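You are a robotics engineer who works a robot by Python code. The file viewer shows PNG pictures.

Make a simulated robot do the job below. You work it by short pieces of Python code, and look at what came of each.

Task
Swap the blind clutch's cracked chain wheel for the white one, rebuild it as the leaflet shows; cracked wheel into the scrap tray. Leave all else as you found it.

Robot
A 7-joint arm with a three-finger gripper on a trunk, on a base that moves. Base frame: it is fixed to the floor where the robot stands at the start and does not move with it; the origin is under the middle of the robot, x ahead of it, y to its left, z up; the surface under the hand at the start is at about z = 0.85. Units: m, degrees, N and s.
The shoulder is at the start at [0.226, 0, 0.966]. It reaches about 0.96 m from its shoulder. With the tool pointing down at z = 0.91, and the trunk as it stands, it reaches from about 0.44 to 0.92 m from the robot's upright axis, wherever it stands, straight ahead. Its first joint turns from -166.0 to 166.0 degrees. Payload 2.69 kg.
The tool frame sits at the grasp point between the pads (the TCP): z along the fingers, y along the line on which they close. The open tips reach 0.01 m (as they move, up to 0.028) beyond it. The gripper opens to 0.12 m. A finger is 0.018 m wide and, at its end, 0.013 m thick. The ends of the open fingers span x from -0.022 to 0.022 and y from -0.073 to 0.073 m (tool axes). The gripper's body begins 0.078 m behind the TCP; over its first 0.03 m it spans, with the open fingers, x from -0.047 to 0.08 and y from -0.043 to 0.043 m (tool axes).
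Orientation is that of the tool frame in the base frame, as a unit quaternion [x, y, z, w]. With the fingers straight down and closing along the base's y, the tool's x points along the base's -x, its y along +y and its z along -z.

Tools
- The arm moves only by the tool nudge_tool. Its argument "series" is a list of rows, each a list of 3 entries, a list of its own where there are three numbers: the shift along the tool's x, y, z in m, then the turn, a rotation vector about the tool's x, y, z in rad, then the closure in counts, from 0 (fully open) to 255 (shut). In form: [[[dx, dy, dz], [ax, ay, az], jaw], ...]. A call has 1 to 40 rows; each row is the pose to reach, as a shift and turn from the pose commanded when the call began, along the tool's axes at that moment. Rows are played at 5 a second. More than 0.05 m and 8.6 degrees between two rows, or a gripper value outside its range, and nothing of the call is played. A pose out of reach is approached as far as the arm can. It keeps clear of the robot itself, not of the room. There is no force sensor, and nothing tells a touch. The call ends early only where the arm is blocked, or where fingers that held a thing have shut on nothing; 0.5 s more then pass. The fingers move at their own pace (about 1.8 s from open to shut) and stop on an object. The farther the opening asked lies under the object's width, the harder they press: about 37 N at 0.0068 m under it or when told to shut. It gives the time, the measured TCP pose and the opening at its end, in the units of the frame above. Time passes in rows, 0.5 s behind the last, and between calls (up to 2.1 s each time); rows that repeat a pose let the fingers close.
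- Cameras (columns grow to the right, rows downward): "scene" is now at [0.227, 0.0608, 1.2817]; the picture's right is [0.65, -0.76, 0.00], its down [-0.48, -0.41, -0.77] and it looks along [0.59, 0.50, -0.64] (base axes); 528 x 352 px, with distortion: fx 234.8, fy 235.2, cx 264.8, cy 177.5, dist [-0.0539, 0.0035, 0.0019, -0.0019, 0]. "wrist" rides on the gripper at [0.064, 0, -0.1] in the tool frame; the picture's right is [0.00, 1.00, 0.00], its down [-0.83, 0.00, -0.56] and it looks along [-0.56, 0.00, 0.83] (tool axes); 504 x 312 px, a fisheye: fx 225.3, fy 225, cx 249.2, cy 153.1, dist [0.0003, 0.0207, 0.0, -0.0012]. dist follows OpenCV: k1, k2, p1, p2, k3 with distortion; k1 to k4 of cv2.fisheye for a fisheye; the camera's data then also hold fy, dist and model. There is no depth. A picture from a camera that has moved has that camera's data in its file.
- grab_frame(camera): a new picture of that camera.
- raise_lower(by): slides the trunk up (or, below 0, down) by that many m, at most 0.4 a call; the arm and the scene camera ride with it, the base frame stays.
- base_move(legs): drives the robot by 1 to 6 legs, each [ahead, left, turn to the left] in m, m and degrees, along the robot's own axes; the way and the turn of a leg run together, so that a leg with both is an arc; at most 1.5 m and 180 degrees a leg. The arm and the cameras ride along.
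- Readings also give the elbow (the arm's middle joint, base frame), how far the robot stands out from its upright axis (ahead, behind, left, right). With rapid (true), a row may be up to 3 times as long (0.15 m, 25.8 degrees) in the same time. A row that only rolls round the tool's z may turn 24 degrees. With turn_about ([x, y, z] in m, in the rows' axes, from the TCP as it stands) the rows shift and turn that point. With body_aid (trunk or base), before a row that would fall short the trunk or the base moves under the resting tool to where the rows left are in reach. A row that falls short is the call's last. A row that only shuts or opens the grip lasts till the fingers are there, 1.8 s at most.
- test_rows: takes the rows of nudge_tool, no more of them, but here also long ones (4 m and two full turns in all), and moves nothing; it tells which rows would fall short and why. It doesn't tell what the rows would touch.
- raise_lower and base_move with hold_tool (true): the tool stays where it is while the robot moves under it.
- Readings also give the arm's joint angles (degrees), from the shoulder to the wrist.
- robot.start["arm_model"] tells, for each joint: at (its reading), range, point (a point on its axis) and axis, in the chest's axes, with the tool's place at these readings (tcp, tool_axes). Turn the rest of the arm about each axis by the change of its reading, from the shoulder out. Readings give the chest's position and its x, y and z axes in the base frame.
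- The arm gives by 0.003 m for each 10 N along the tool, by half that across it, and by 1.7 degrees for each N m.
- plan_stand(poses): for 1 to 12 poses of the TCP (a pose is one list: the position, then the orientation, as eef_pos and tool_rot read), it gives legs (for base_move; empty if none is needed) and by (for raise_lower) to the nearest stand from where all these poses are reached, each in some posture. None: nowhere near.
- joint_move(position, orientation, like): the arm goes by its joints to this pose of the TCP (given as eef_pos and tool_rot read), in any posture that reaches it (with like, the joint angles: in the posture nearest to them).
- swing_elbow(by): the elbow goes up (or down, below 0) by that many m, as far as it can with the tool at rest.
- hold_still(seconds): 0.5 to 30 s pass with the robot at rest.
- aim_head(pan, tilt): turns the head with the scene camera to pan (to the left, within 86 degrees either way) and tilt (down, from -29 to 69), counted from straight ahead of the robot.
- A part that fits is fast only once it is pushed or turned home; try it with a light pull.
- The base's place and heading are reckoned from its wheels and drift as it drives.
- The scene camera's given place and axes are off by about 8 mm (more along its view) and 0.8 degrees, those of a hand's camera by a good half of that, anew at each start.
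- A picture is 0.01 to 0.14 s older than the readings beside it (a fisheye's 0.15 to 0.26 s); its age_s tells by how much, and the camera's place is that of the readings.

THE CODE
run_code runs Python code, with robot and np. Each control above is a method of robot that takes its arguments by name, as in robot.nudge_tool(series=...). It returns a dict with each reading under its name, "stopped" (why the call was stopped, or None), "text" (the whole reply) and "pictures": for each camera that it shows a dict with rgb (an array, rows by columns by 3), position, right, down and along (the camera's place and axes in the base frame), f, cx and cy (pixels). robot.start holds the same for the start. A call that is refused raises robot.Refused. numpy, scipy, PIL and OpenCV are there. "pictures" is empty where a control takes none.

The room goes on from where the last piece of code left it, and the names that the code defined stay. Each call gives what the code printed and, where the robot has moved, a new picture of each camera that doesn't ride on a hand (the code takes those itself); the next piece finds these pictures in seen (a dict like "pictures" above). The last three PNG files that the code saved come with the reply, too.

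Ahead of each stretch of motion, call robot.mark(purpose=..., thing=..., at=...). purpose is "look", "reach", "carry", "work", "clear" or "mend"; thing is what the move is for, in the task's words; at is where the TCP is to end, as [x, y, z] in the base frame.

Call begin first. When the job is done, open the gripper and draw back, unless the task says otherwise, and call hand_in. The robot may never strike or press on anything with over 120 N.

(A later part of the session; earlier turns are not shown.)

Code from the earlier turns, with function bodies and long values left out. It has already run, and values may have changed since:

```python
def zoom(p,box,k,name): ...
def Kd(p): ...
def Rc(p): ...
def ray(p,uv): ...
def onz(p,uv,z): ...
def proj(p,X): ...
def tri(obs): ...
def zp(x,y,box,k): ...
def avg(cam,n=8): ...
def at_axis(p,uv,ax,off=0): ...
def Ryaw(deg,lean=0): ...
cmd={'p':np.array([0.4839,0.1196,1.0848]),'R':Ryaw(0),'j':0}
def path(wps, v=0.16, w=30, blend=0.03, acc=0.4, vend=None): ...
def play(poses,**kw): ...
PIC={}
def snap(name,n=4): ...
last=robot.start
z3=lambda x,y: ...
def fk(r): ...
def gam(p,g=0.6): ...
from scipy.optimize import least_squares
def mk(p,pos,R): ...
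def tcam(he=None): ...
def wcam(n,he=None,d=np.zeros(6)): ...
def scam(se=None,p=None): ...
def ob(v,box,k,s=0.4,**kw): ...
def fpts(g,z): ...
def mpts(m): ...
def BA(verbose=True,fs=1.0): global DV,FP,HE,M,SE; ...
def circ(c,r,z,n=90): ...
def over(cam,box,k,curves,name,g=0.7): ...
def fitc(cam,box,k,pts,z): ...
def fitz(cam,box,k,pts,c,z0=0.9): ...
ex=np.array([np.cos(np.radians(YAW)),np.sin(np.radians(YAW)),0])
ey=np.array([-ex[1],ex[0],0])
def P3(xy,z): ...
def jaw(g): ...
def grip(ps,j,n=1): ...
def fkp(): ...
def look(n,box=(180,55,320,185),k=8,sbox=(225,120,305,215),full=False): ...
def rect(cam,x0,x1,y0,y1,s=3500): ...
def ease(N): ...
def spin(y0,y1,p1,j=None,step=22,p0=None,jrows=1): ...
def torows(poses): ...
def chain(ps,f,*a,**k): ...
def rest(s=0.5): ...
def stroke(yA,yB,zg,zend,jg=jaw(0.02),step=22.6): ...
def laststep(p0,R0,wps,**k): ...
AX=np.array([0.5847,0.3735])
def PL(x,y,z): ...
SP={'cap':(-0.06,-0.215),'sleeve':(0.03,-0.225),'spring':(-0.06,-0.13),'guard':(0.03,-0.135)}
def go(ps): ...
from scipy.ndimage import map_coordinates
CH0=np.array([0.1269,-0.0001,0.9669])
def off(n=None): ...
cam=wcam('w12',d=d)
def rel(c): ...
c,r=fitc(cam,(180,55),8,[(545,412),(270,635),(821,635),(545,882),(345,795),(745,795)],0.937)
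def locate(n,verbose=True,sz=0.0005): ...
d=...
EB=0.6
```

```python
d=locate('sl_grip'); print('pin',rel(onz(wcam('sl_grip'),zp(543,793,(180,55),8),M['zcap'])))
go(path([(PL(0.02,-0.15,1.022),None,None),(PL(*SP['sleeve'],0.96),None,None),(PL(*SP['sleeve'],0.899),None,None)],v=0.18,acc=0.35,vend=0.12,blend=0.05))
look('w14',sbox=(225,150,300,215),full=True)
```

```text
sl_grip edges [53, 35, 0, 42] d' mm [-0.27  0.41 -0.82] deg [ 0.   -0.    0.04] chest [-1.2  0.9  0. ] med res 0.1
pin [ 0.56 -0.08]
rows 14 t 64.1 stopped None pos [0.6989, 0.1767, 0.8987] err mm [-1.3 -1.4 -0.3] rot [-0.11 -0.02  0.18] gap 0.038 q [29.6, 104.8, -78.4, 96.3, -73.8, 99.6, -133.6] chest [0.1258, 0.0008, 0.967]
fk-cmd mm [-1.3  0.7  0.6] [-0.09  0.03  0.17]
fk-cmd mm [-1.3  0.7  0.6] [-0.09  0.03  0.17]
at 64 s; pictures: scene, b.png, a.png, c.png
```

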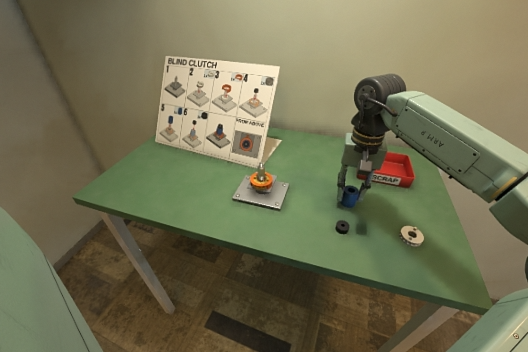

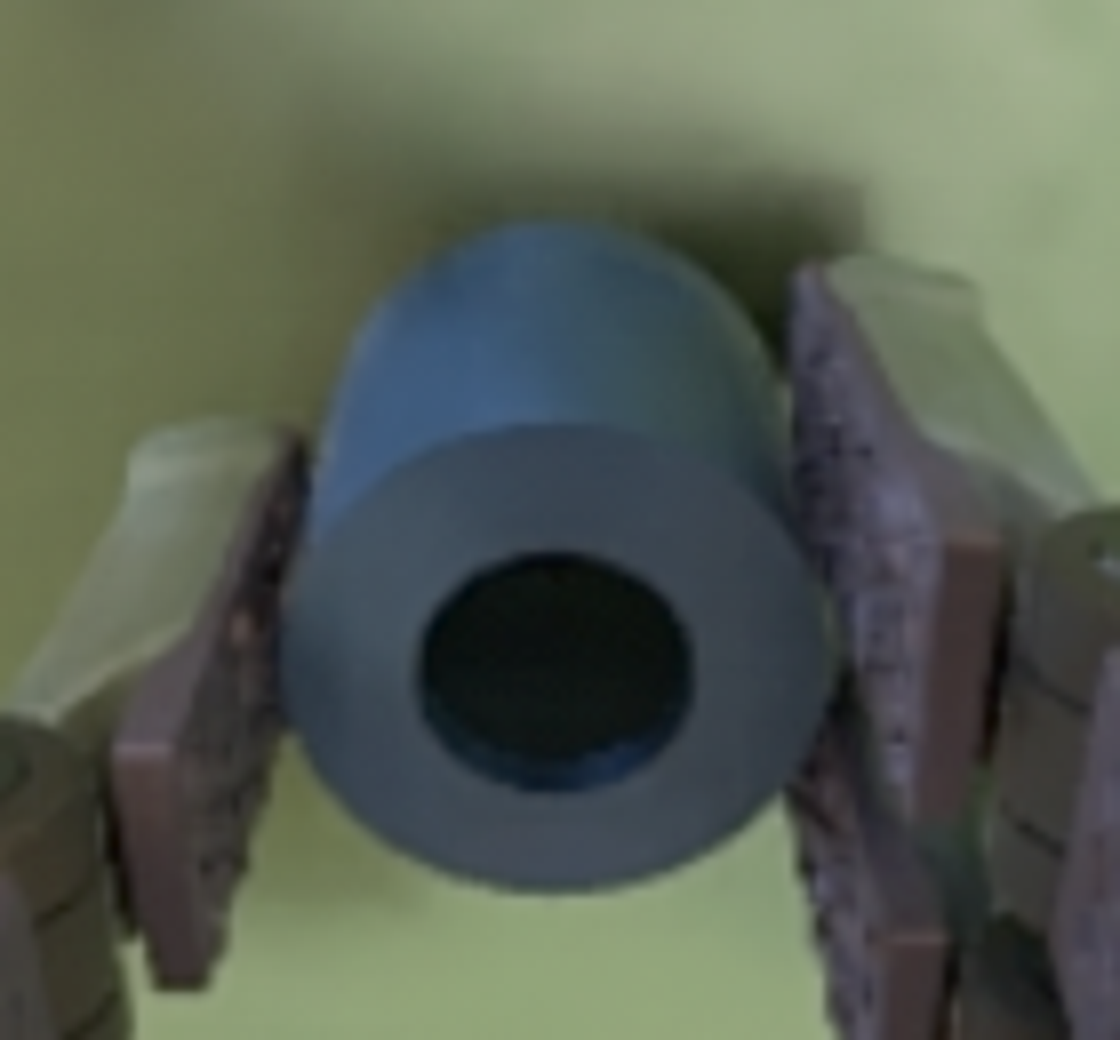

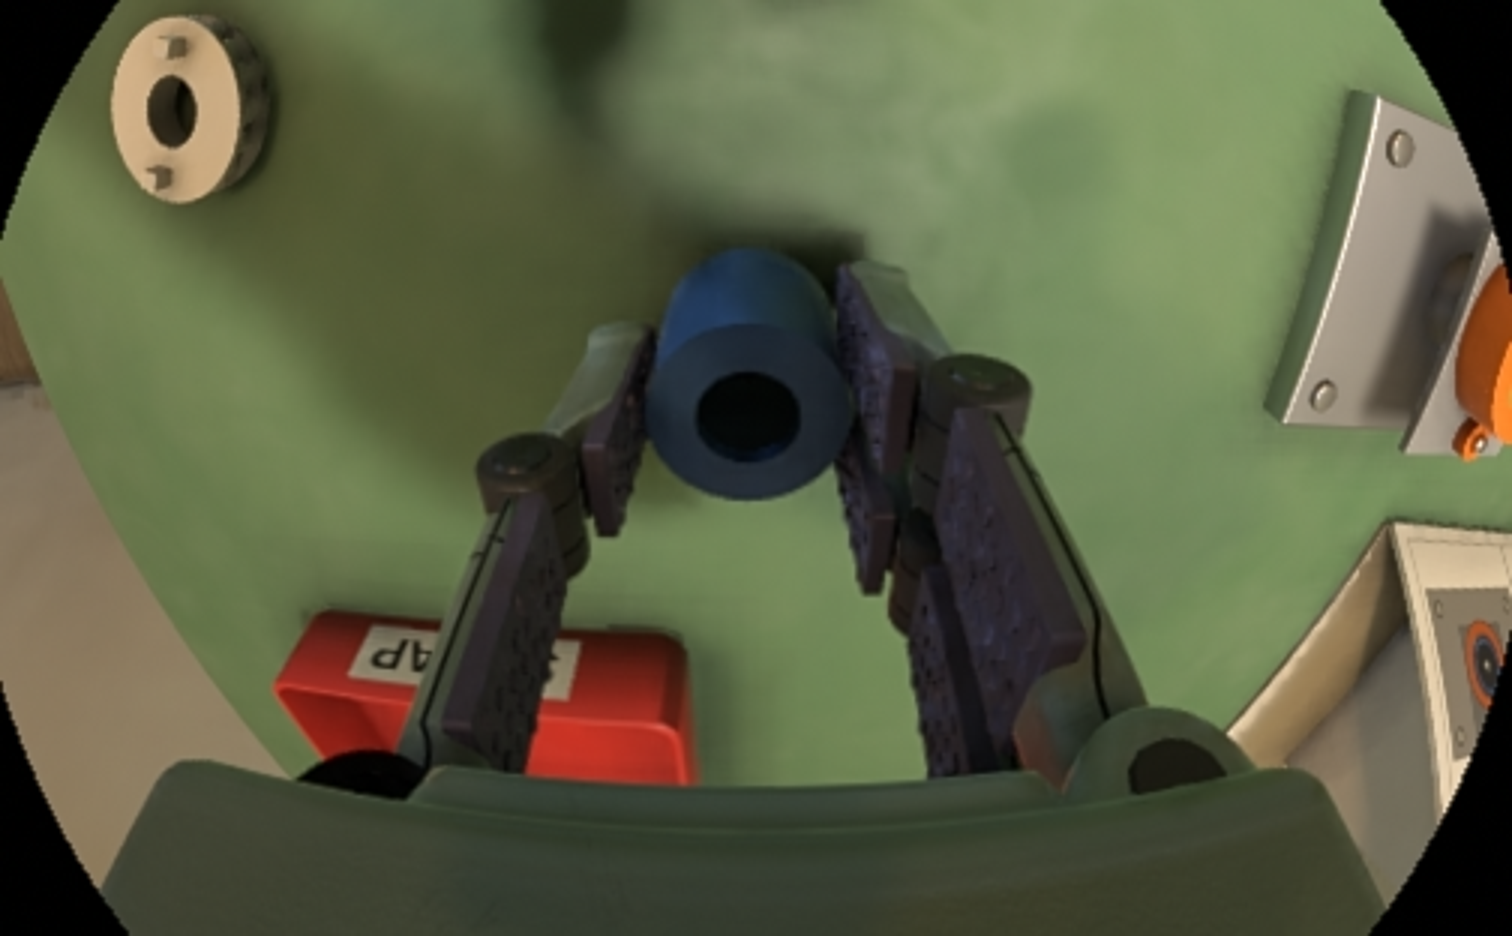

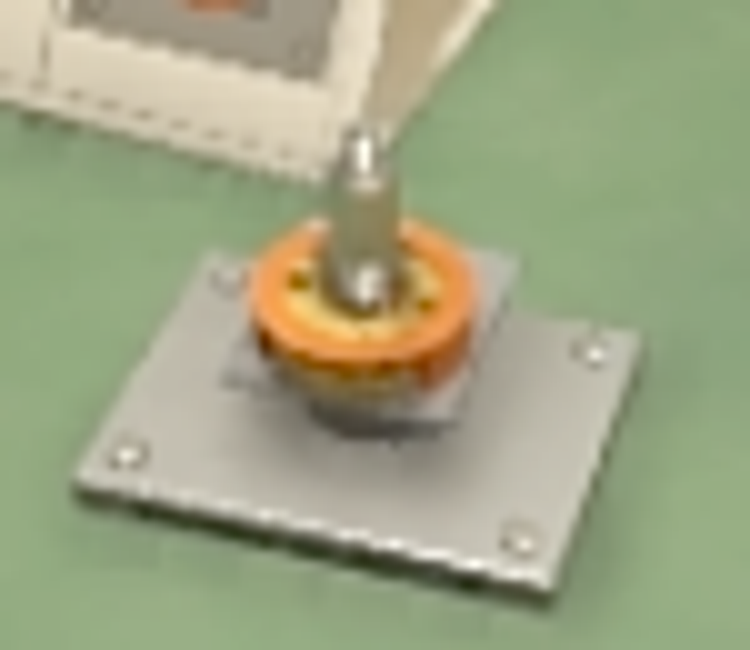

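```python
t=tcam(); bx=(180,55)
pts=[(556,423),(279,650),(834,650),(556,894)]
for z in (0.004,0.005,0.006,0.007): print(z,fitc(t,bx,8,pts,z),fitc(t,bx,8,[(556,550),(417,672),(696,672),(556,794)],z))
c,r=fitc(t,bx,8,pts,0.006); rr=ray(t,zp(556,221,bx,8)); print('bottom',t['position']+rr*((c[0]+r-t['position'][0])/rr[0]))
zoom(gam(PIC['w14'],.8),(25,0,105,80),12,'a.png'); zoom(gam(PIC['w14'],.8),(410,20,504,165),7,'b.png')
sc=scam(p=PIC['Sw14'])
over(sc,(240,155,285,200),22,[circ(AX,.011,.892,40),circ(AX,.011,.905,40),circ(AX,.0293,.897),circ(AX,.008,.938,30)],'c.png')
```

```text
0.004 (array([0.0006, 0.0006]), np.float64(0.018332223430690932)) (array([0.0005, 0.0007]), np.float64(0.009338727247381237))
0.005 (array([-0.    ,  0.0006]), np.float64(0.01850907452345956)) (array([-0.0001,  0.0007]), np.float64(0.009428818017058554))
0.006 (array([-0.0006,  0.0006]), np.float64(0.018685925616228175)) (array([-0.0007,  0.0006]), np.float64(0.009518908786735862))
0.007 (array([-0.0012,  0.0006]), np.float64(0.01886277670899679)) (array([-0.0012,  0.0006]), np.float64(0.009608999556413174))
bottom [0.0181 0.0004 0.0525]
at 64 s; pictures: a.png, b.png, c.png
```

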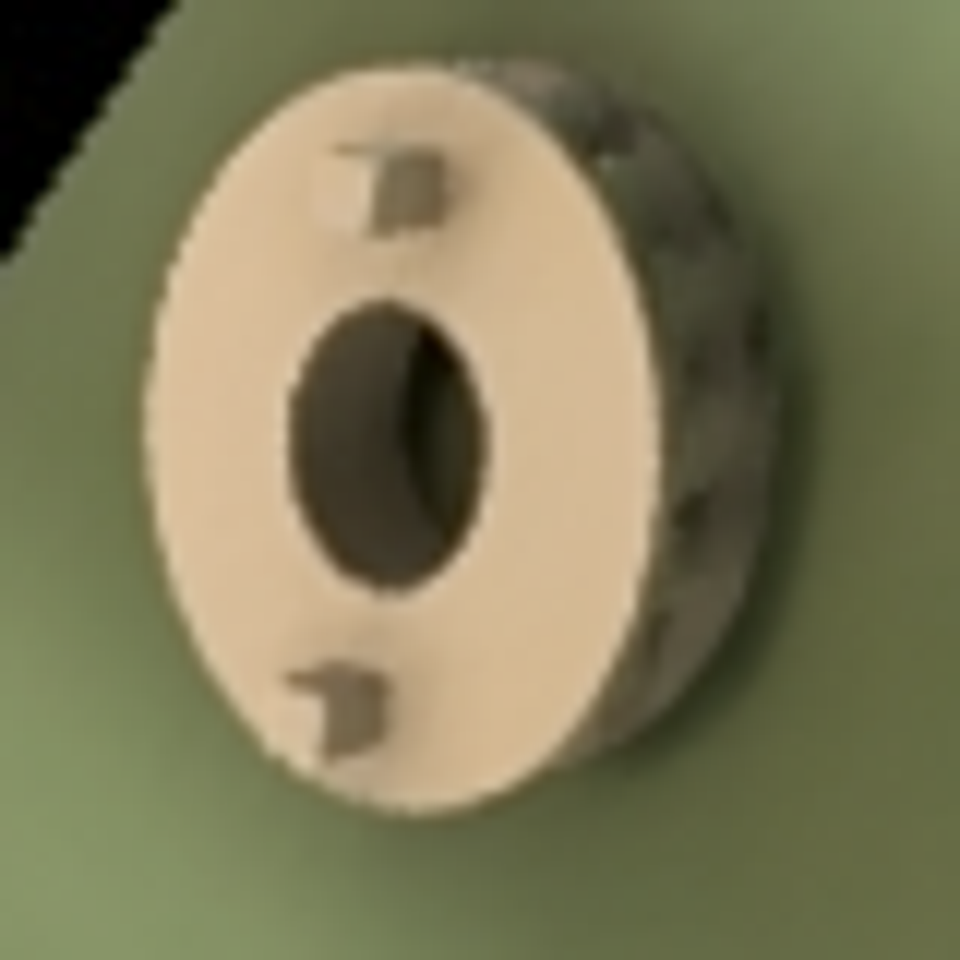

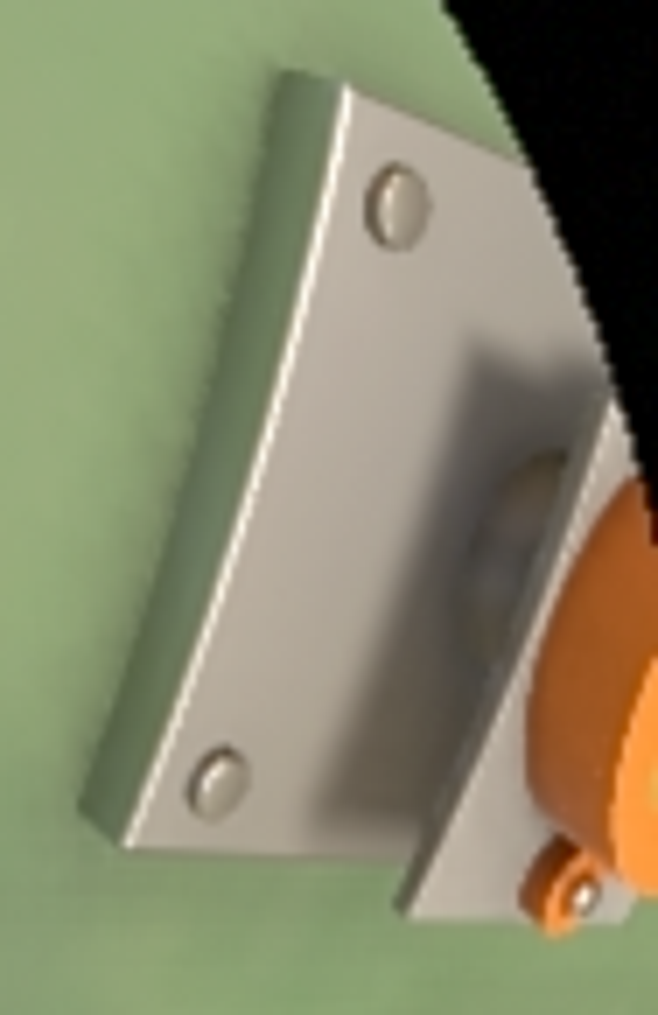

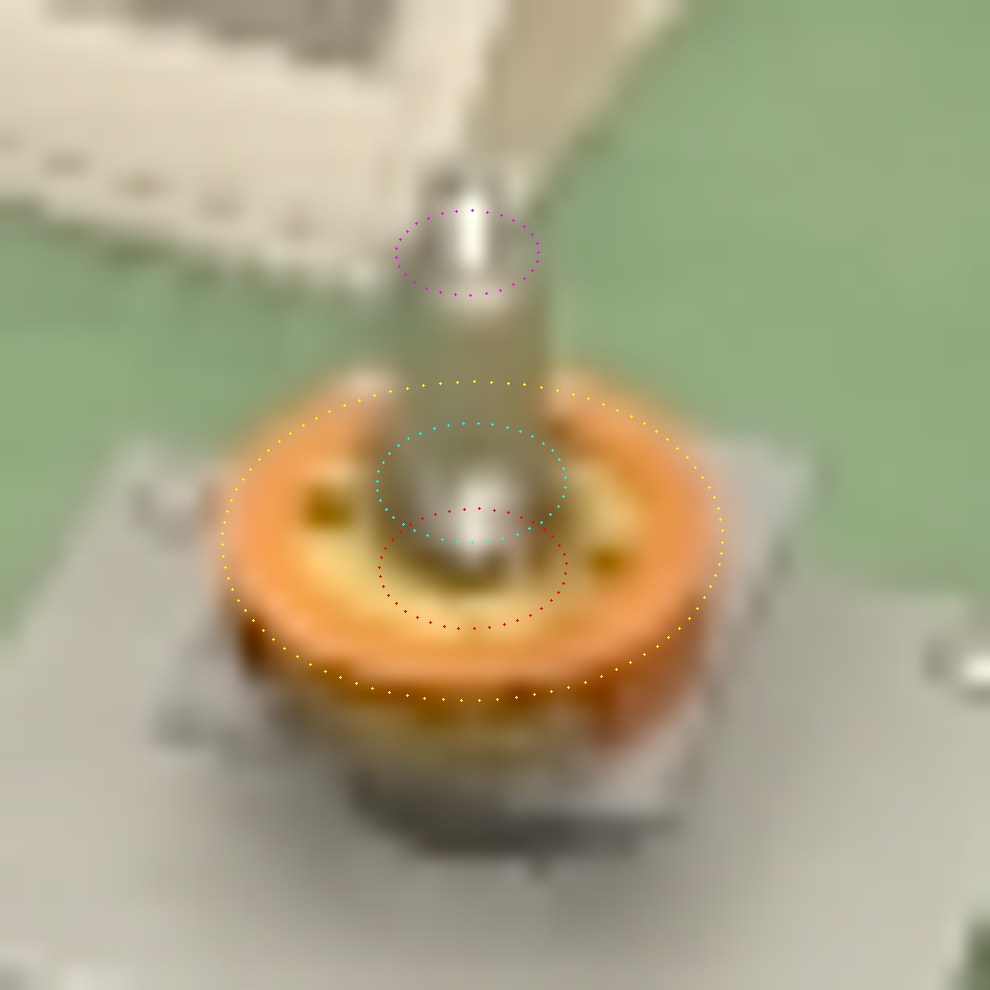

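```python
PIC['w14']['cp']=PL(*SP['sleeve'],0.899)+[-0.0008,0.0006,0.0005]
ob('w14',(410,20),7,s2=(399,207),s3=(220,783),c2=(347,85),c3=(124,848),b3=(408,918),peg=(583,897),tb=(78,808))
ob('w14',(25,0),12,wh=(388,447))
ob('w6c',(160,20),7,peg=(633,231)); ob('w5',(180,55),8,peg=(215,325))
BA()
cam=wcam('w14',d=DV['w14']); wb=(25,0); zt=FP['wh'][2]
c,r=fitc(cam,wb,12,[(405,64),(143,410),(662,460),(420,812),(215,165),(585,165),(590,722),(230,700)],zt); print('outer',c,r)
ch,rh=fitc(cam,wb,12,[(388,300),(288,440),(490,445),(390,594)],zt); print('hole',ch,rh)
def zfor(cam,uv,c,r,z0): return least_squares(lambda z:np.linalg.norm(onz(cam,np.array(uv),z[0])[:,:2]-c,axis=1)-r,[z0]).x
print('hole bottom',zfor(cam,[zp(*xy,wb,12) for xy in [(402,420),(418,330),(425,520)]],ch,rh,zt-.01),'outer bottom',zfor(cam,[zp(*xy,wb,12) for xy in [(777,420),(735,610),(660,715),(720,200),(640,110)]],c,r,zt-.01))
L=onz(cam,np.array([zp(*xy,wb,12) for xy in [(447,150),(442,228),(389,680),(384,748)]]),zt); print('lug base',L[:,:2]-c); dv=L[2:].mean(0)-L[:2].mean(0); print('lug yaw',np.degrees(np.arctan2(dv[1],dv[0])))
print('lug top',[at_axis(cam,zp(*xy,wb,12),L[i,:2]) for i,xy in enumerate([(382,155),(370,238),(328,690),(320,760)])])
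P=mpts(M); print('table',at_axis(cam,zp(78,808,(410,20),7),P['c3'][:2]),at_axis(cam,zp(283,68,(410,20),7),P['c2'][:2]))
print('guard bottom',zfor(cam,[zp(*xy,(410,20),7) for xy in [(528,720),(560,590),(535,790)]],AX,.029,.88),'top',zfor(cam,[zp(*xy,(410,20),7) for xy in [(612,830),(630,720)]],AX,.029,.9))
```

```text
cost 40.82052780919637 n 289 98
HE [-3.4262  1.4673  0.5619] [0.3419 0.2639 0.1609] sd [0.3918 0.2379 1.0549] [0.0625 0.1073 0.0998]
SE [ 8.6551  3.544  -2.0141] [ 0.3879 -0.1417 -0.4249]
{'ax': (0.5847, 0.0002), 'ay': (0.3735, 0.0002), 'yaw': (0.399, 0.002), 'zp': (0.8589, 0.0012), 'hx': (0.0491, 0.0001), 'hy': (0.0642, 0.0002), 'sx': (0.0378, 0.0001), 'sy': (0.0529, 0.0002), 'zs': (0.8605, 0.0012), 'zcap': (0.9516, 0.0011), 'zb': (0.8827, 0.0012), 'bx0': (-0.0251, 0.0002), 'bx1': (0.0438, 0.0002), 'by': (0.0304, 0.0001)} yaw 22.860064609781197
{'peg': array([0.6176, 0.3873, 0.8898]), 'tr1': array([0.8712, 0.0663, 0.8834]), 'tr2': array([0.9852, 0.1082, 0.8797]), 'wh': array([0.6904, 0.0186, 0.8584])}
fingers [[0.1202 0.0099]
 [0.0697 0.025 ]
 [0.0512 0.0273]]
[('w2', 'b2', array([-0.9, -0.1])), ('w2', 'tr2', array([ 0.1, -0.8])), ('w5', 'b2', array([-0.6,  0.1])), ('w5', 'peg', array([0.6, 0.1]))]
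[-0.2 -0.6  0.  -0.1 -0.1 -0.1 -0.4  0.2 -0.1 -0.  -0.1  0.7]
[ 0.5  0.   0.4  0.1  0.3 -0.4 -0.5  0.4 -0.1 -0.   0.1  0.4]
[ 0.5 -0.1  0.5  0.6  0.4 -0.4 -0.4  0.1 -0.1 -0.3 -0.2  0.3]
{'w0': (array([ 0.3,  0.2, -0. ]), array([ 0.07, -0.06, -0.05])), 'w1': (array([-0.3,  0.4, -0.1]), array([ 0.01, -0.01,  0.02])), 'w14': (array([ 0.1, -0.6,  0.3]), array([-0.05, -0.01,  0.03])), 'w2': (array([-0.2,  0.1,  0.2]), array([-0.01,  0.09, -0.05])), 'w3': (array([ 0.4, -0.2,  0.3]), array([-0.01, -0.01, -0.01])), 'w4': (array([-0.2,  0.1,  0.1]), array([ 0.04,  0.03, -0.03])), 'w5': (array([-0.1,  0.2, -0.4]), array([0.03, 0.01, 0.  ])), 'w6c': (array([-0.1,  0.2, -0.3]), array([0.06, 0.05, 0.08])), 'w7': (array([ 0. , -0.6, -0.2]), array([-0.05, -0.01,  0.02]))}
outer [0.6903 0.0187] 0.024558230291489118
hole [0.6904 0.0189] 0.009551542596486372
hole bottom [0.8478] outer bottom [0.8475]
lug base [[-0.0193  0.0025]
 [-0.0145  0.003 ]
 [ 0.0153  0.002 ]
 [ 0.0201  0.0018]]
lug yaw -1.4079035237270323
lug top [array([0.6709, 0.0212, 0.8642]), array([0.6758, 0.0217, 0.8649]), array([0.705 , 0.0204, 0.864 ]), array([0.7097, 0.0202, 0.8643])]
table [0.6551 0.3335 0.848 ] [0.5641 0.2952 0.8482]
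guard bottom [0.8837] top [0.8991]
at 64 s; pictures: none, as the robot has not moved
```

```python
go([(PL(*SP['sleeve'],0.8962),cmd['R'],cmd['j'])])
```

```text
rows 1 t 64.6 stopped None pos [0.6987, 0.1777, 0.8969] err mm [-1.5 -0.4  0.7] rot [0.   0.   0.18] gap 0.038 q [29.7, 104.7, -78.6, 96.5, -73.9, 99.4, -133.6] chest [0.1258, 0.0008, 0.967]
fk-cmd mm [-1.4  0.3  1.2] [-0.12  0.04  0.19]
at 65 s; pictures: scene
```

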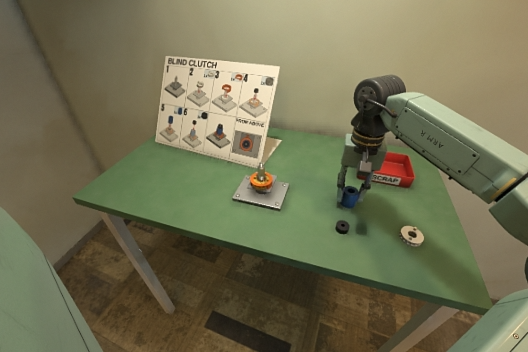

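```python
ZT=0.8483
robot.mark(purpose='clear',thing='blue sleeve',at=list(PL(*SP['sleeve'],0.8962)))
go(grip([],jaw(0.054))); snap('sleeve_parked')
COR=np.array([0.0005,-0.0004,0])
def PA(z,x=0,y=0): return PL(x,y,z)+COR
robot.mark(purpose='reach',thing='spring',at=list(PA(0.93)))
go(path([(PL(*SP['sleeve'],0.975),None,jaw(0.054)),(PL(0.015,-0.12,1.012),None,jaw(0.045)),(PA(1.012),None,jaw(0.04)),(PA(0.942),None,None)],v=0.18,acc=0.35,vend=0.1,blend=0.035))
rest(); look('w15'); zoom(gam(PIC['sleeve_parked'],.7),(180,55,320,185),8,'a.png'); d=locate('w15')
```

```text
rows 1 t 65.4 stopped None pos [0.6987, 0.1777, 0.8969] err mm [-1.5 -0.4  0.7] rot [0.   0.   0.18] gap 0.0528 q [29.7, 104.6, -78.6, 96.5, -73.9, 99.4, -133.6] chest [0.1257, 0.0008, 0.967]
fk-cmd mm [-1.6  0.4  0.7] [-0.07  0.12  0.19]
rows 17 t 69.1 stopped None pos [0.584, 0.3737, 0.9421] err mm [-1.2  0.6  0.1] rot [ 0.14 -0.09  0.07] gap 0.0389 q [2.9, 112.8, -80.8, 90.2, -67.0, 98.2, -112.2] chest [0.1257, 0.0008, 0.9667]
fk-cmd mm [-1.1  1.2  0.3] [ 0.2  -0.09  0.07]
rest t 69.6 err [-1.1  0.6  0.3] gap 0.0389 [2.9, 112.8, -80.8, 90.2, -66.9, 98.3, -112.2]
fk-cmd mm [-1.5  0.8  0.3] [0.1  0.01 0.08]
w15 edges [56, 33, 0, 42] d' mm [ 0.64  0.68 -0.91] deg [ 0.   -0.01 -0.11] chest [-1.2  0.9 -0.2] med res 0.12
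at 70 s; pictures: scene, b.png, c.png, a.png
```

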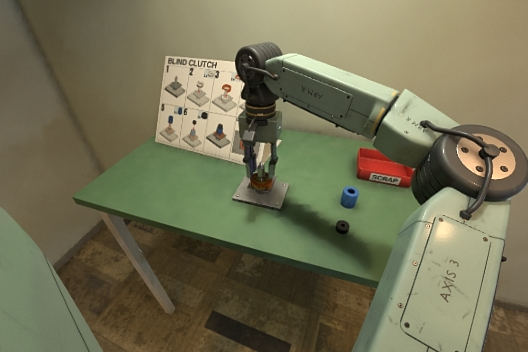

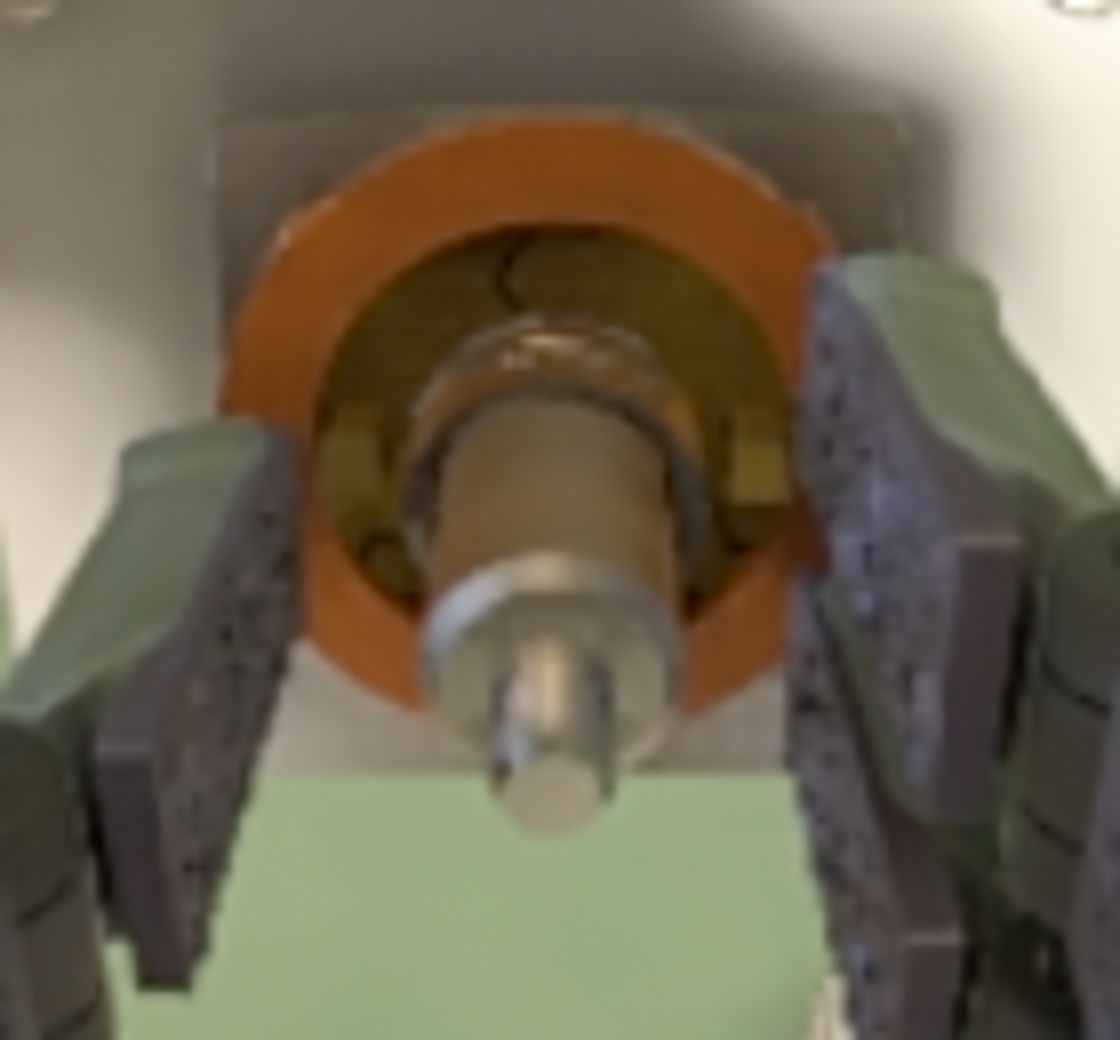

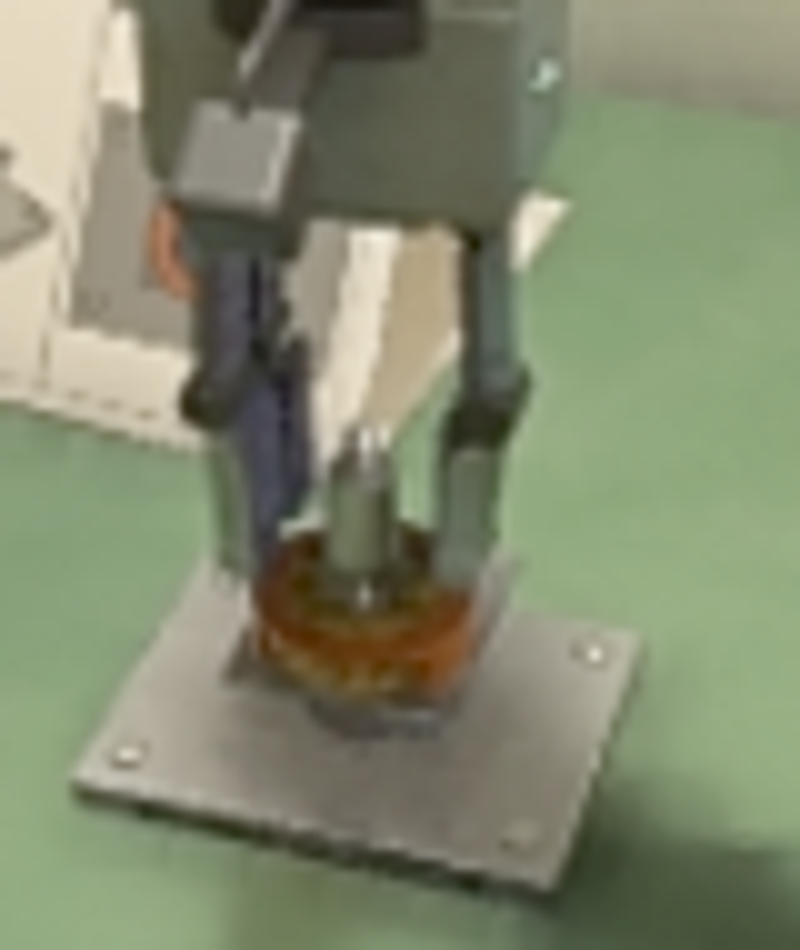

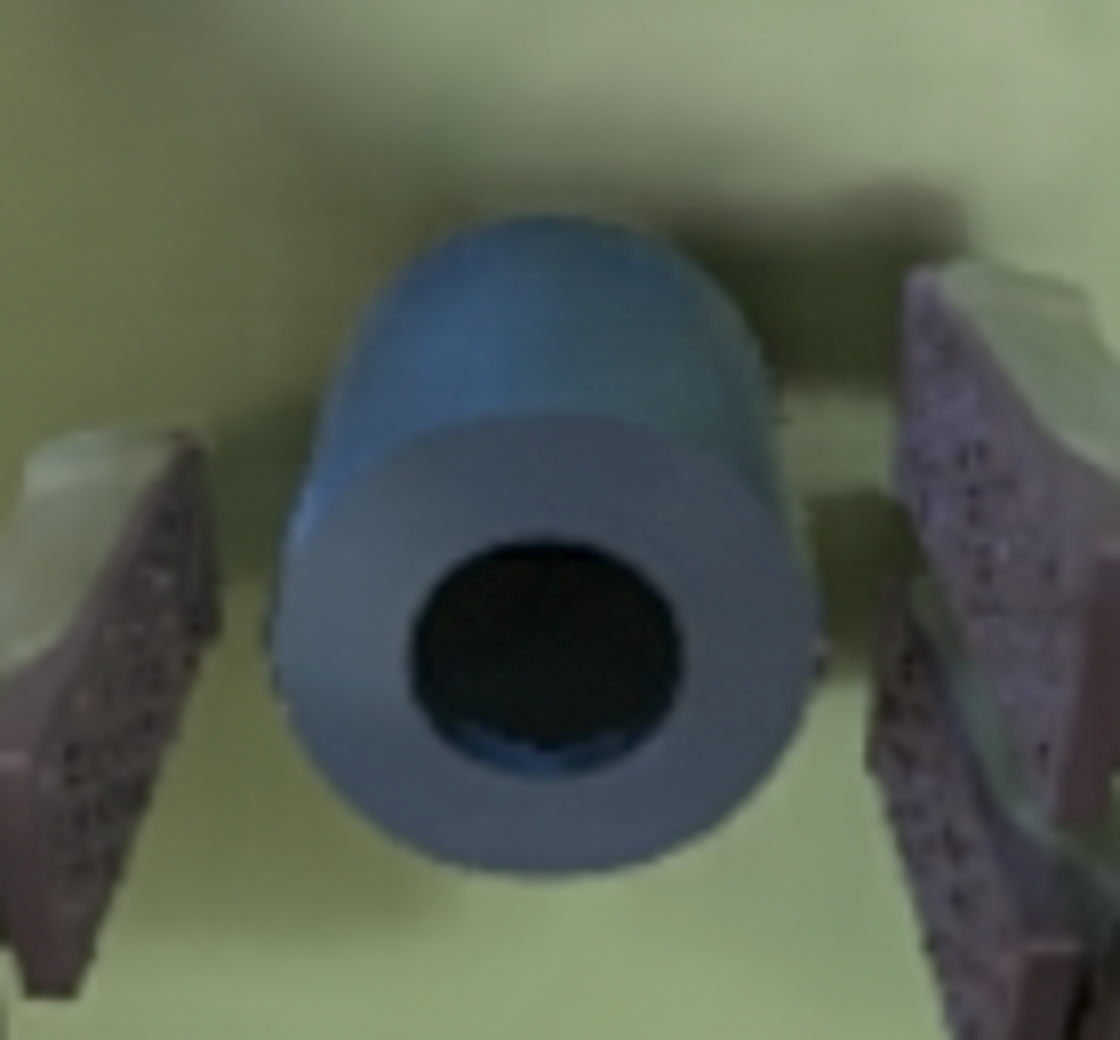

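```python
p=snap('w15',20); cam=wcam('w15',d=d)
bx2=(210,75,290,145)
zoom(gam(p,.5),bx2,15,'a.png')
print('pin',rel(onz(cam,zp(551,792,(180,55),8),M['zcap'])),rel(onz(wcam('w15'),zp(551,792,(180,55),8),M['zcap'])))
print('spring top',fitz(cam,bx,8,[(553,373),(400,505),(710,505)],AX),'bottom front',zfor(cam,[zp(553,313,bx,8)],AX,0.012,.89))
print('guard inner',fitz(cam,bx,8,[(553,224),(312,440),(796,440),(400,607),(700,612)],AX), fitc(cam,bx,8,[(553,224),(312,440),(796,440),(400,607),(700,612)],.899))
over(cam,bx2,15,[circ(AX,.012,.8945,60),circ(AX,.012,.908,60),circ(AX,.020,.899),circ(AX,.0085,.936,40)],'b.png',.5)
zoom(gam(PIC['w13'],.5),(215,50,285,100),15,'c.png')
```

```text
pin [0.04 0.52] [ 0.01 -0.17]
spring top (array([0.0121, 0.9134]), np.float64(0.0004958482786318053)) bottom front [0.8991]
guard inner (array([0.0202, 0.9002]), np.float64(0.0005361423995985208)) (array([0.5851, 0.3739]), np.float64(0.020375167076893172))
at 70 s; pictures: a.png, b.png, c.png
```

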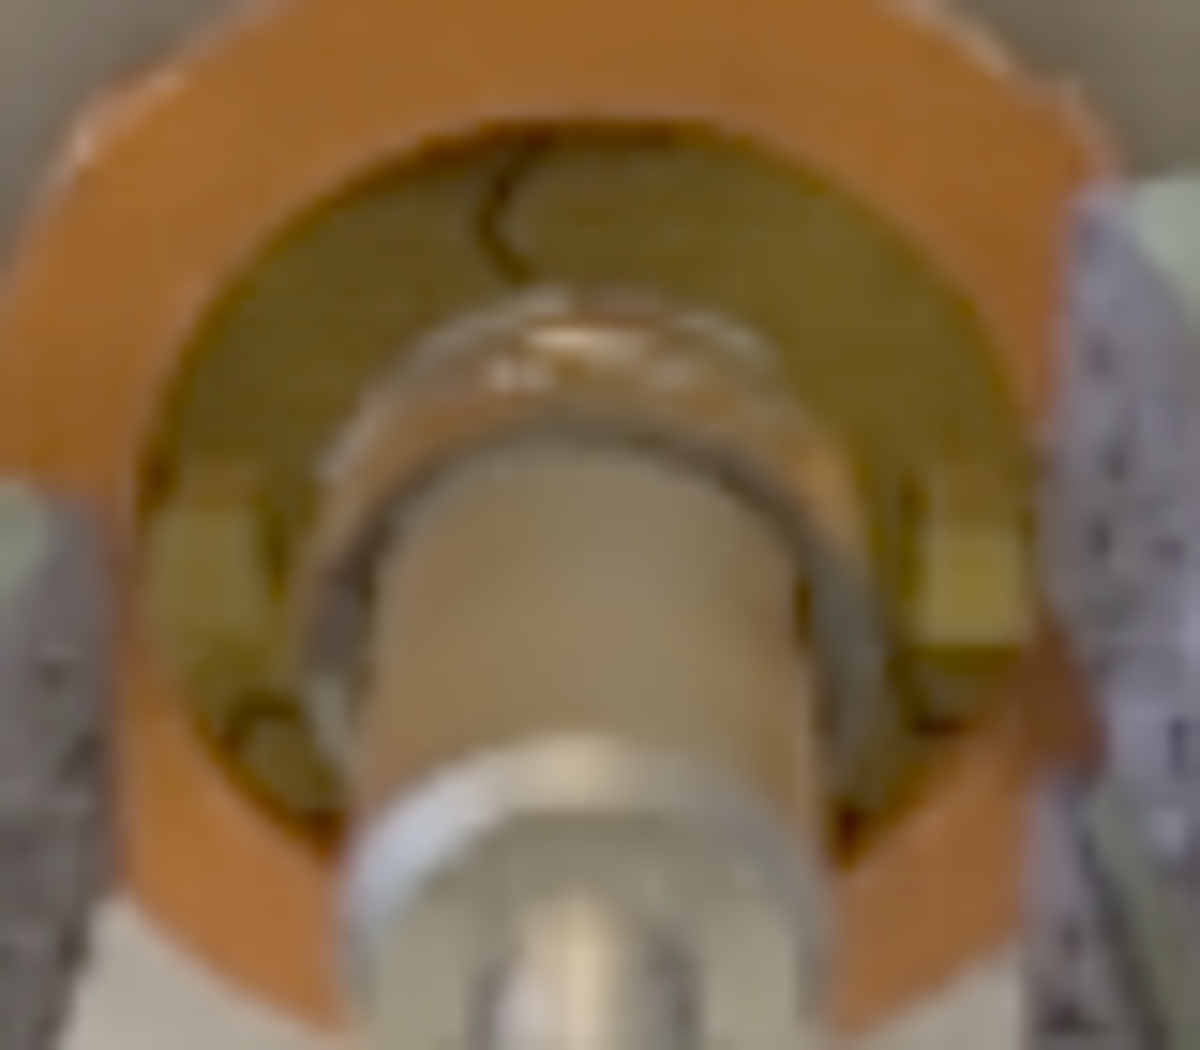

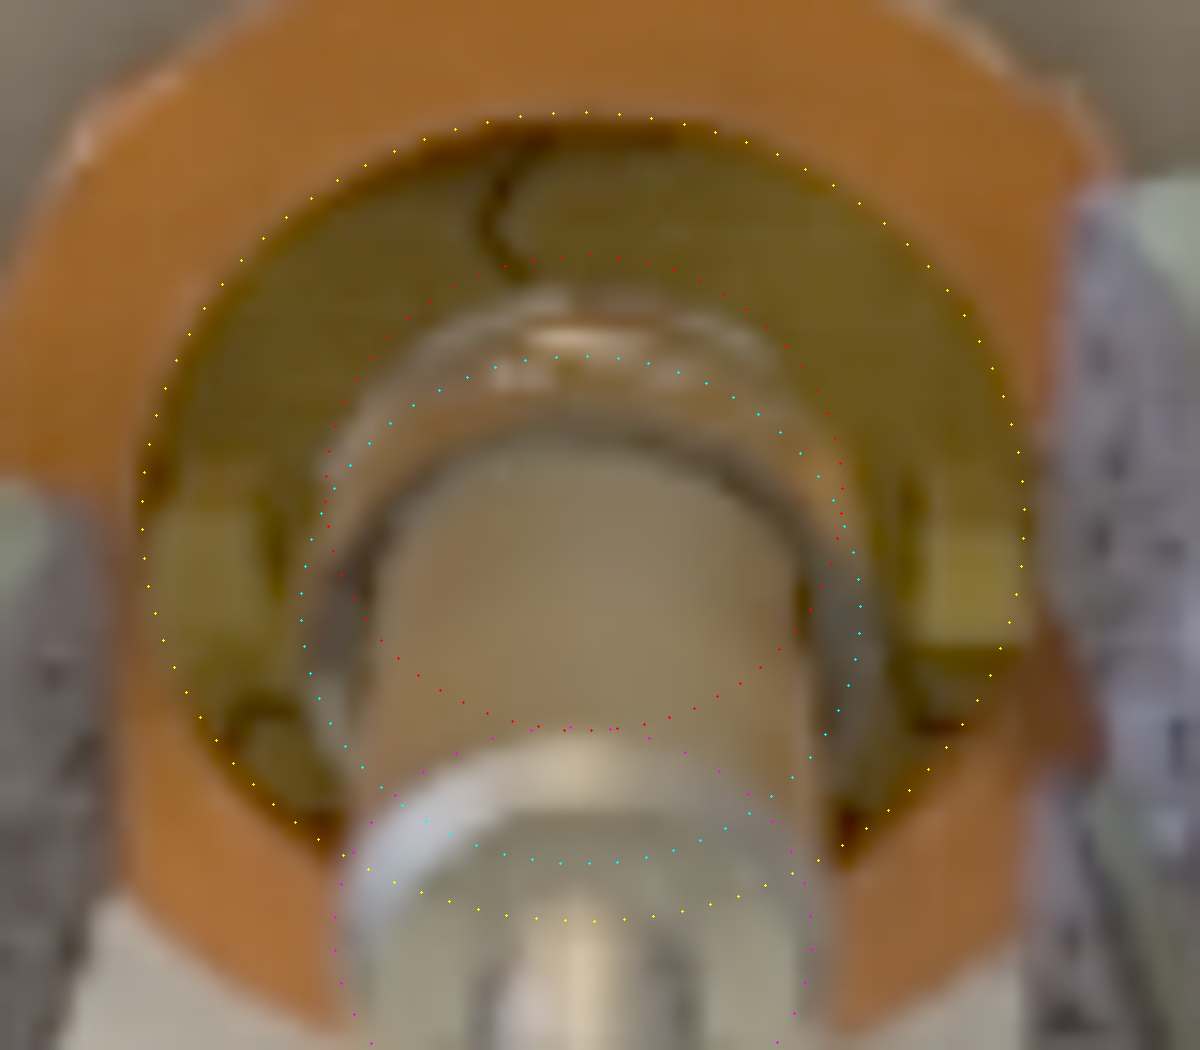

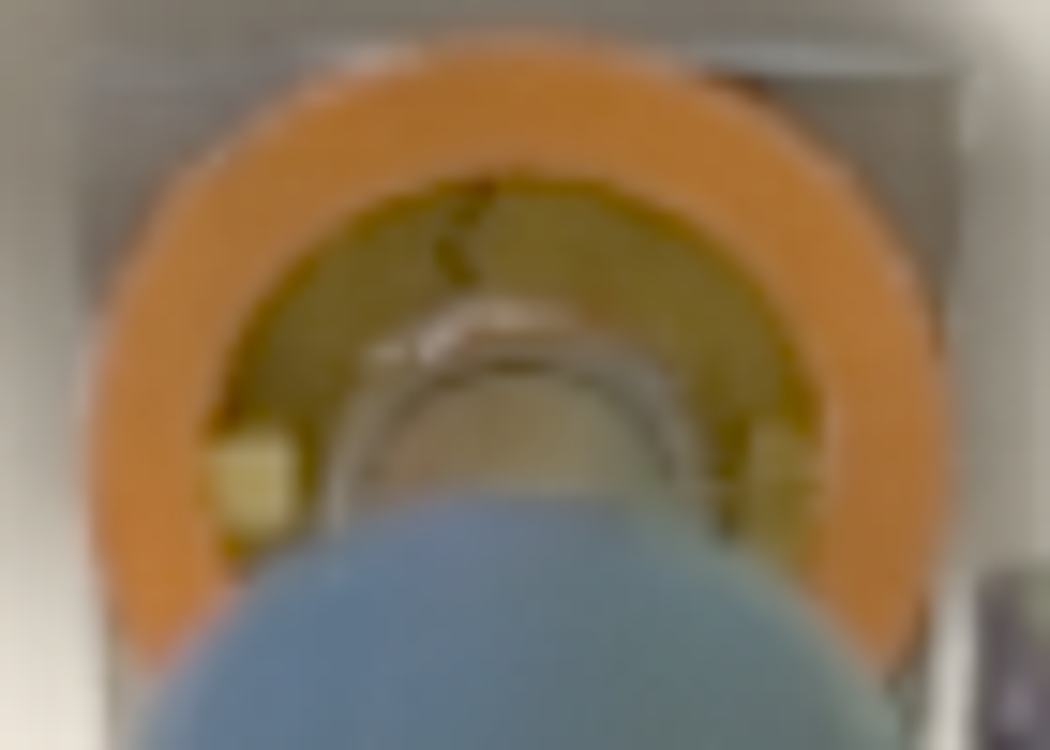

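```python
go(grip(path([(PA(0.9305),None,jaw(0.035))],v=0.05),jaw(0.017))); snap('sp_grip'); zoom(gam(PIC['sp_grip'],.7),(180,55,320,185),8,'a.png')
assert 0.02<last['finger_gap']<0.028
robot.mark(purpose='carry',thing='spring: take it off and set it aside',at=list(PL(*SP['spring'],0.884)))
go(path([(PA(1.005),None,None)],v=0.08,acc=0.15))
look('w16')
```

```text
rows 3 t 71.4 stopped None pos [0.5851, 0.3727, 0.9335] err mm [-0.1 -0.4  3. ] rot [-0.18 -0.27  0.07] gap 0.0239 q [2.9, 112.3, -81.5, 91.0, -67.7, 97.6, -111.8] chest [0.1256, 0.0006, 0.9667]
fk-cmd mm [-1.1  1.   2.6] [-0.12 -0.35  0.04]
rows 8 t 73.3 stopped None pos [0.5844, 0.3725, 1.0052] err mm [-0.8 -0.6  0.2] rot [-0.09 -0.14  0.07] gap 0.0239 q [1.1, 117.6, -78.0, 83.3, -63.4, 103.7, -114.8] chest [0.1257, 0.0008, 0.9667]
fk-cmd mm [-1.4  1.2  0.4] [ 0.   -0.24  0.19]
fk-cmd mm [-1.4  1.2  0.4] [ 0.   -0.24  0.19]
at 73 s; pictures: scene, a.png, b.png, c.png
```

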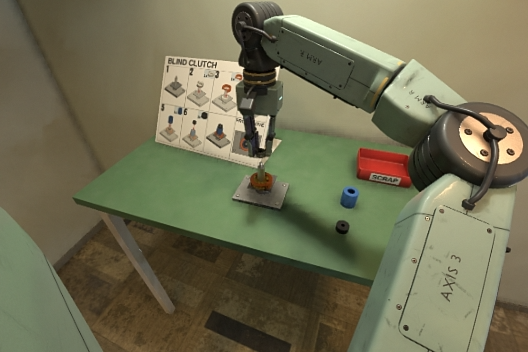

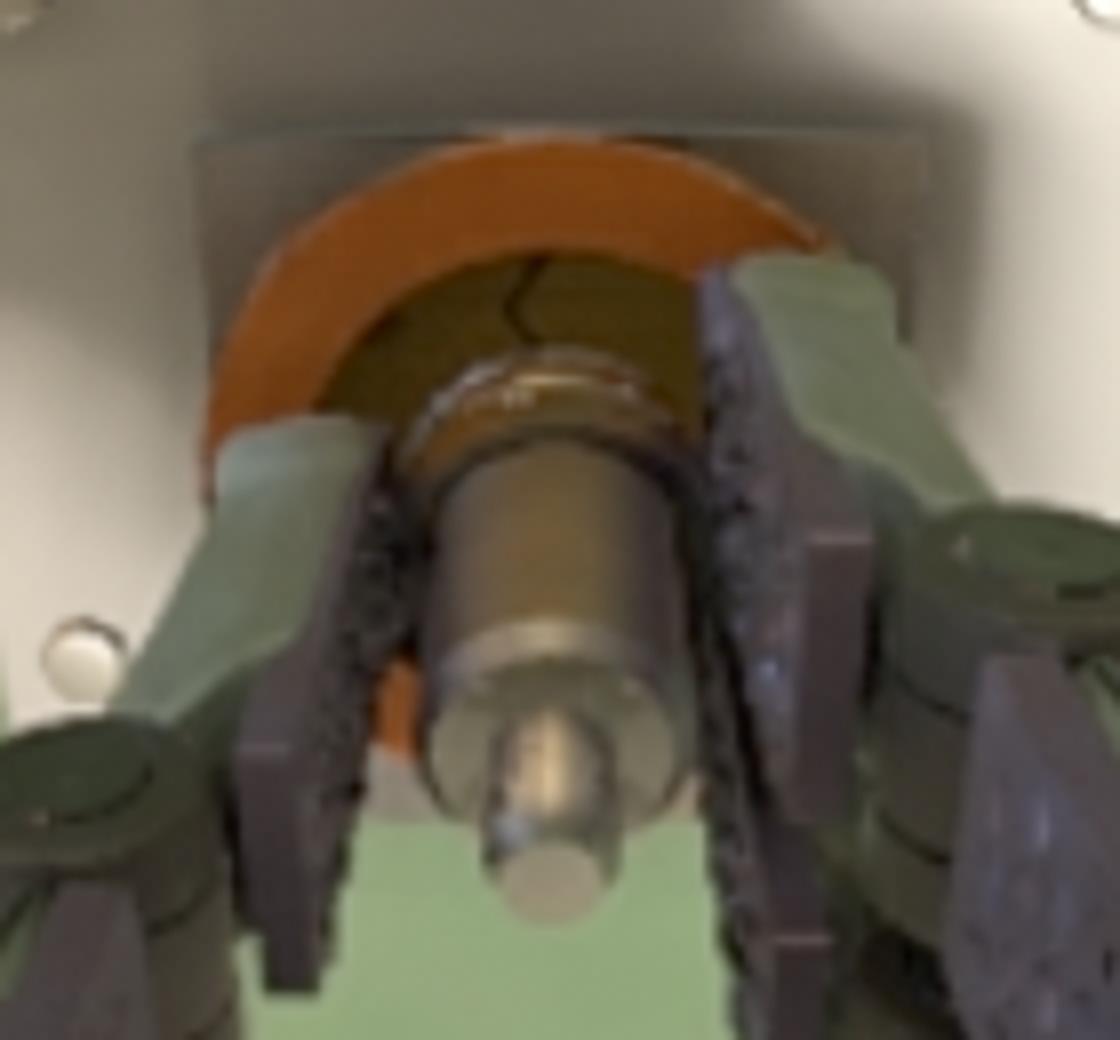

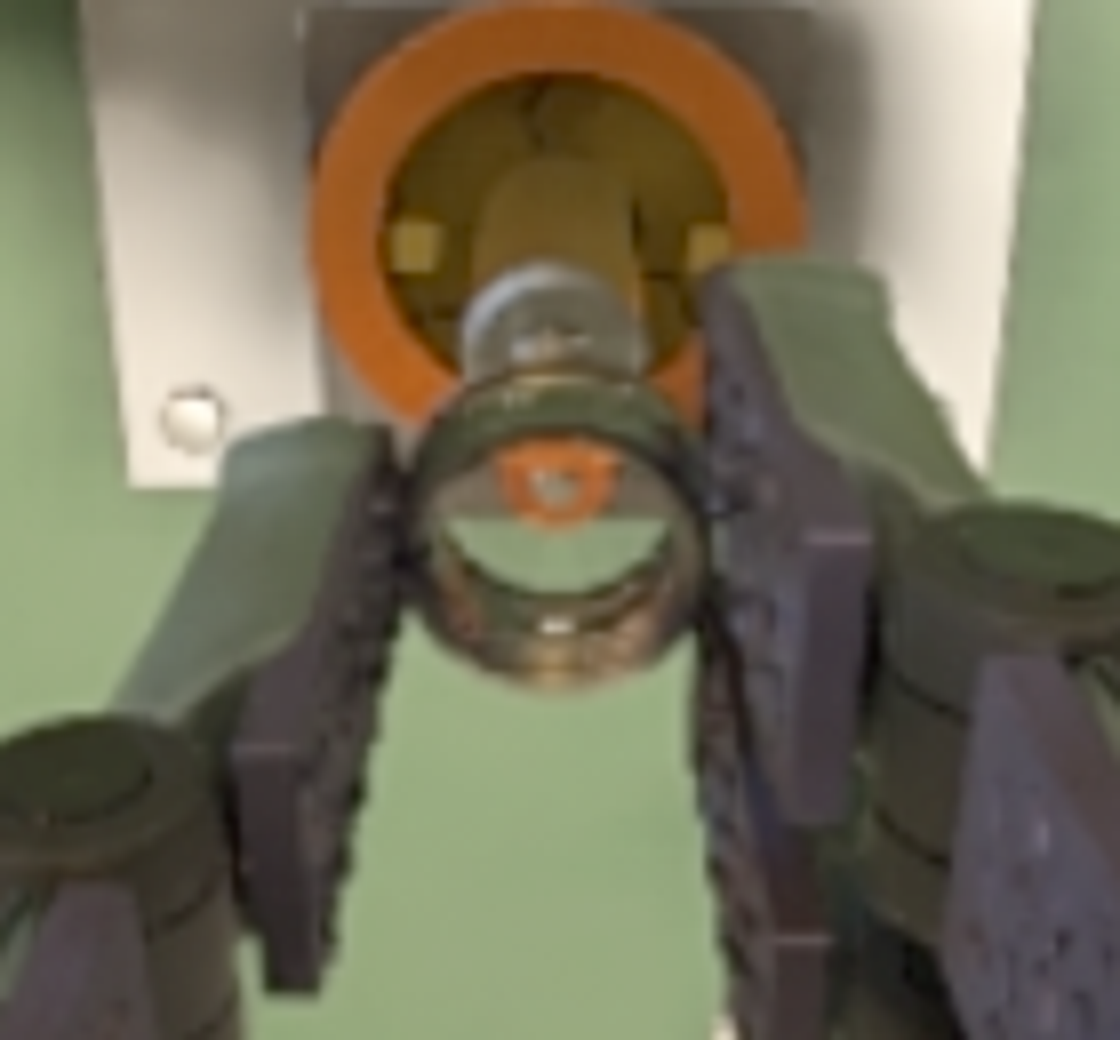

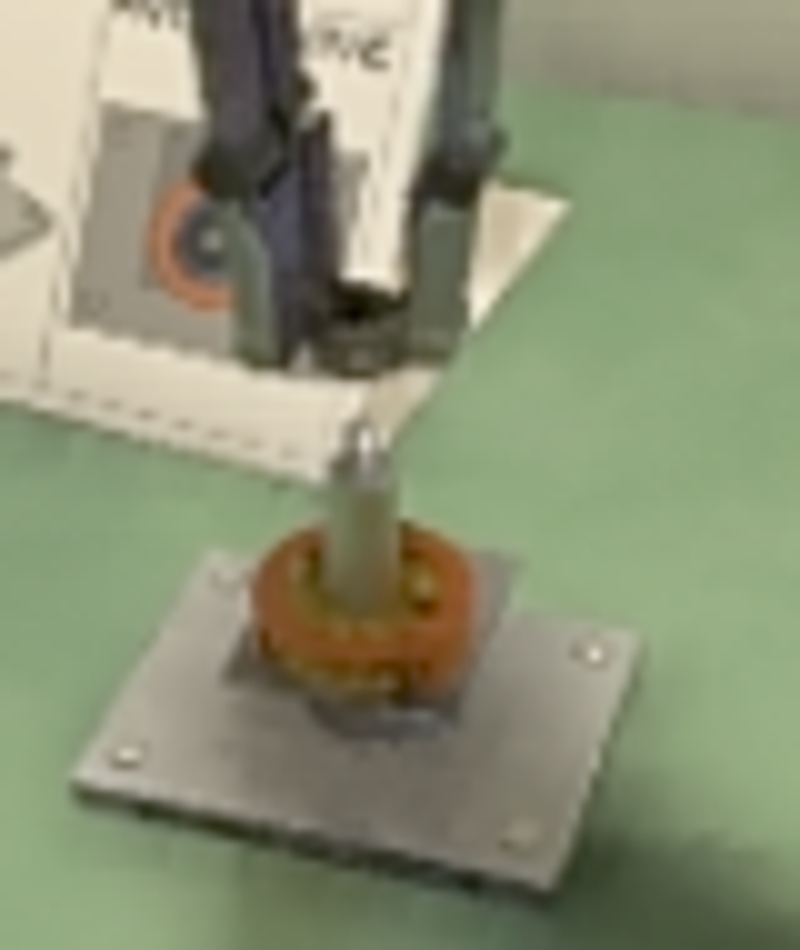

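```python
t=tcam()
for z in (0.018,0.021,0.024): print(z,fitc(t,bx,8,[(556,418),(399,548),(714,548),(556,692)],z))
go(path([(PL(-0.045,-0.10,1.0),None,None),(PL(*SP['spring'],0.94),None,None),(PL(*SP['spring'],0.8858),None,None)],v=0.16,acc=0.35,vend=0.1,blend=0.05))
look('w17',sbox=(270,160,350,240))
```

```text
0.018 (array([0.0021, 0.0006]), np.float64(0.011314012533327944))
0.021 (array([0.0006, 0.0005]), np.float64(0.011603033239047262))
0.024 (array([-0.0009,  0.0005]), np.float64(0.011892053944766565))
rows 13 t 76.2 stopped None pos [0.5788, 0.2309, 0.8859] err mm [-1.5  0.5  0.1] rot [-0.09 -0.14  0.18] gap 0.0239 q [27.4, 106.9, -76.6, 114.6, -69.2, 94.7, -113.1] chest [0.1251, 0.0, 0.9678]
fk-cmd mm [-2.4  0.2  0.7] [-0.08 -0.17  0.15]
fk-cmd mm [-2.4  0.2  0.7] [-0.08 -0.17  0.15]
at 76 s; pictures: scene, b.png, c.png
```

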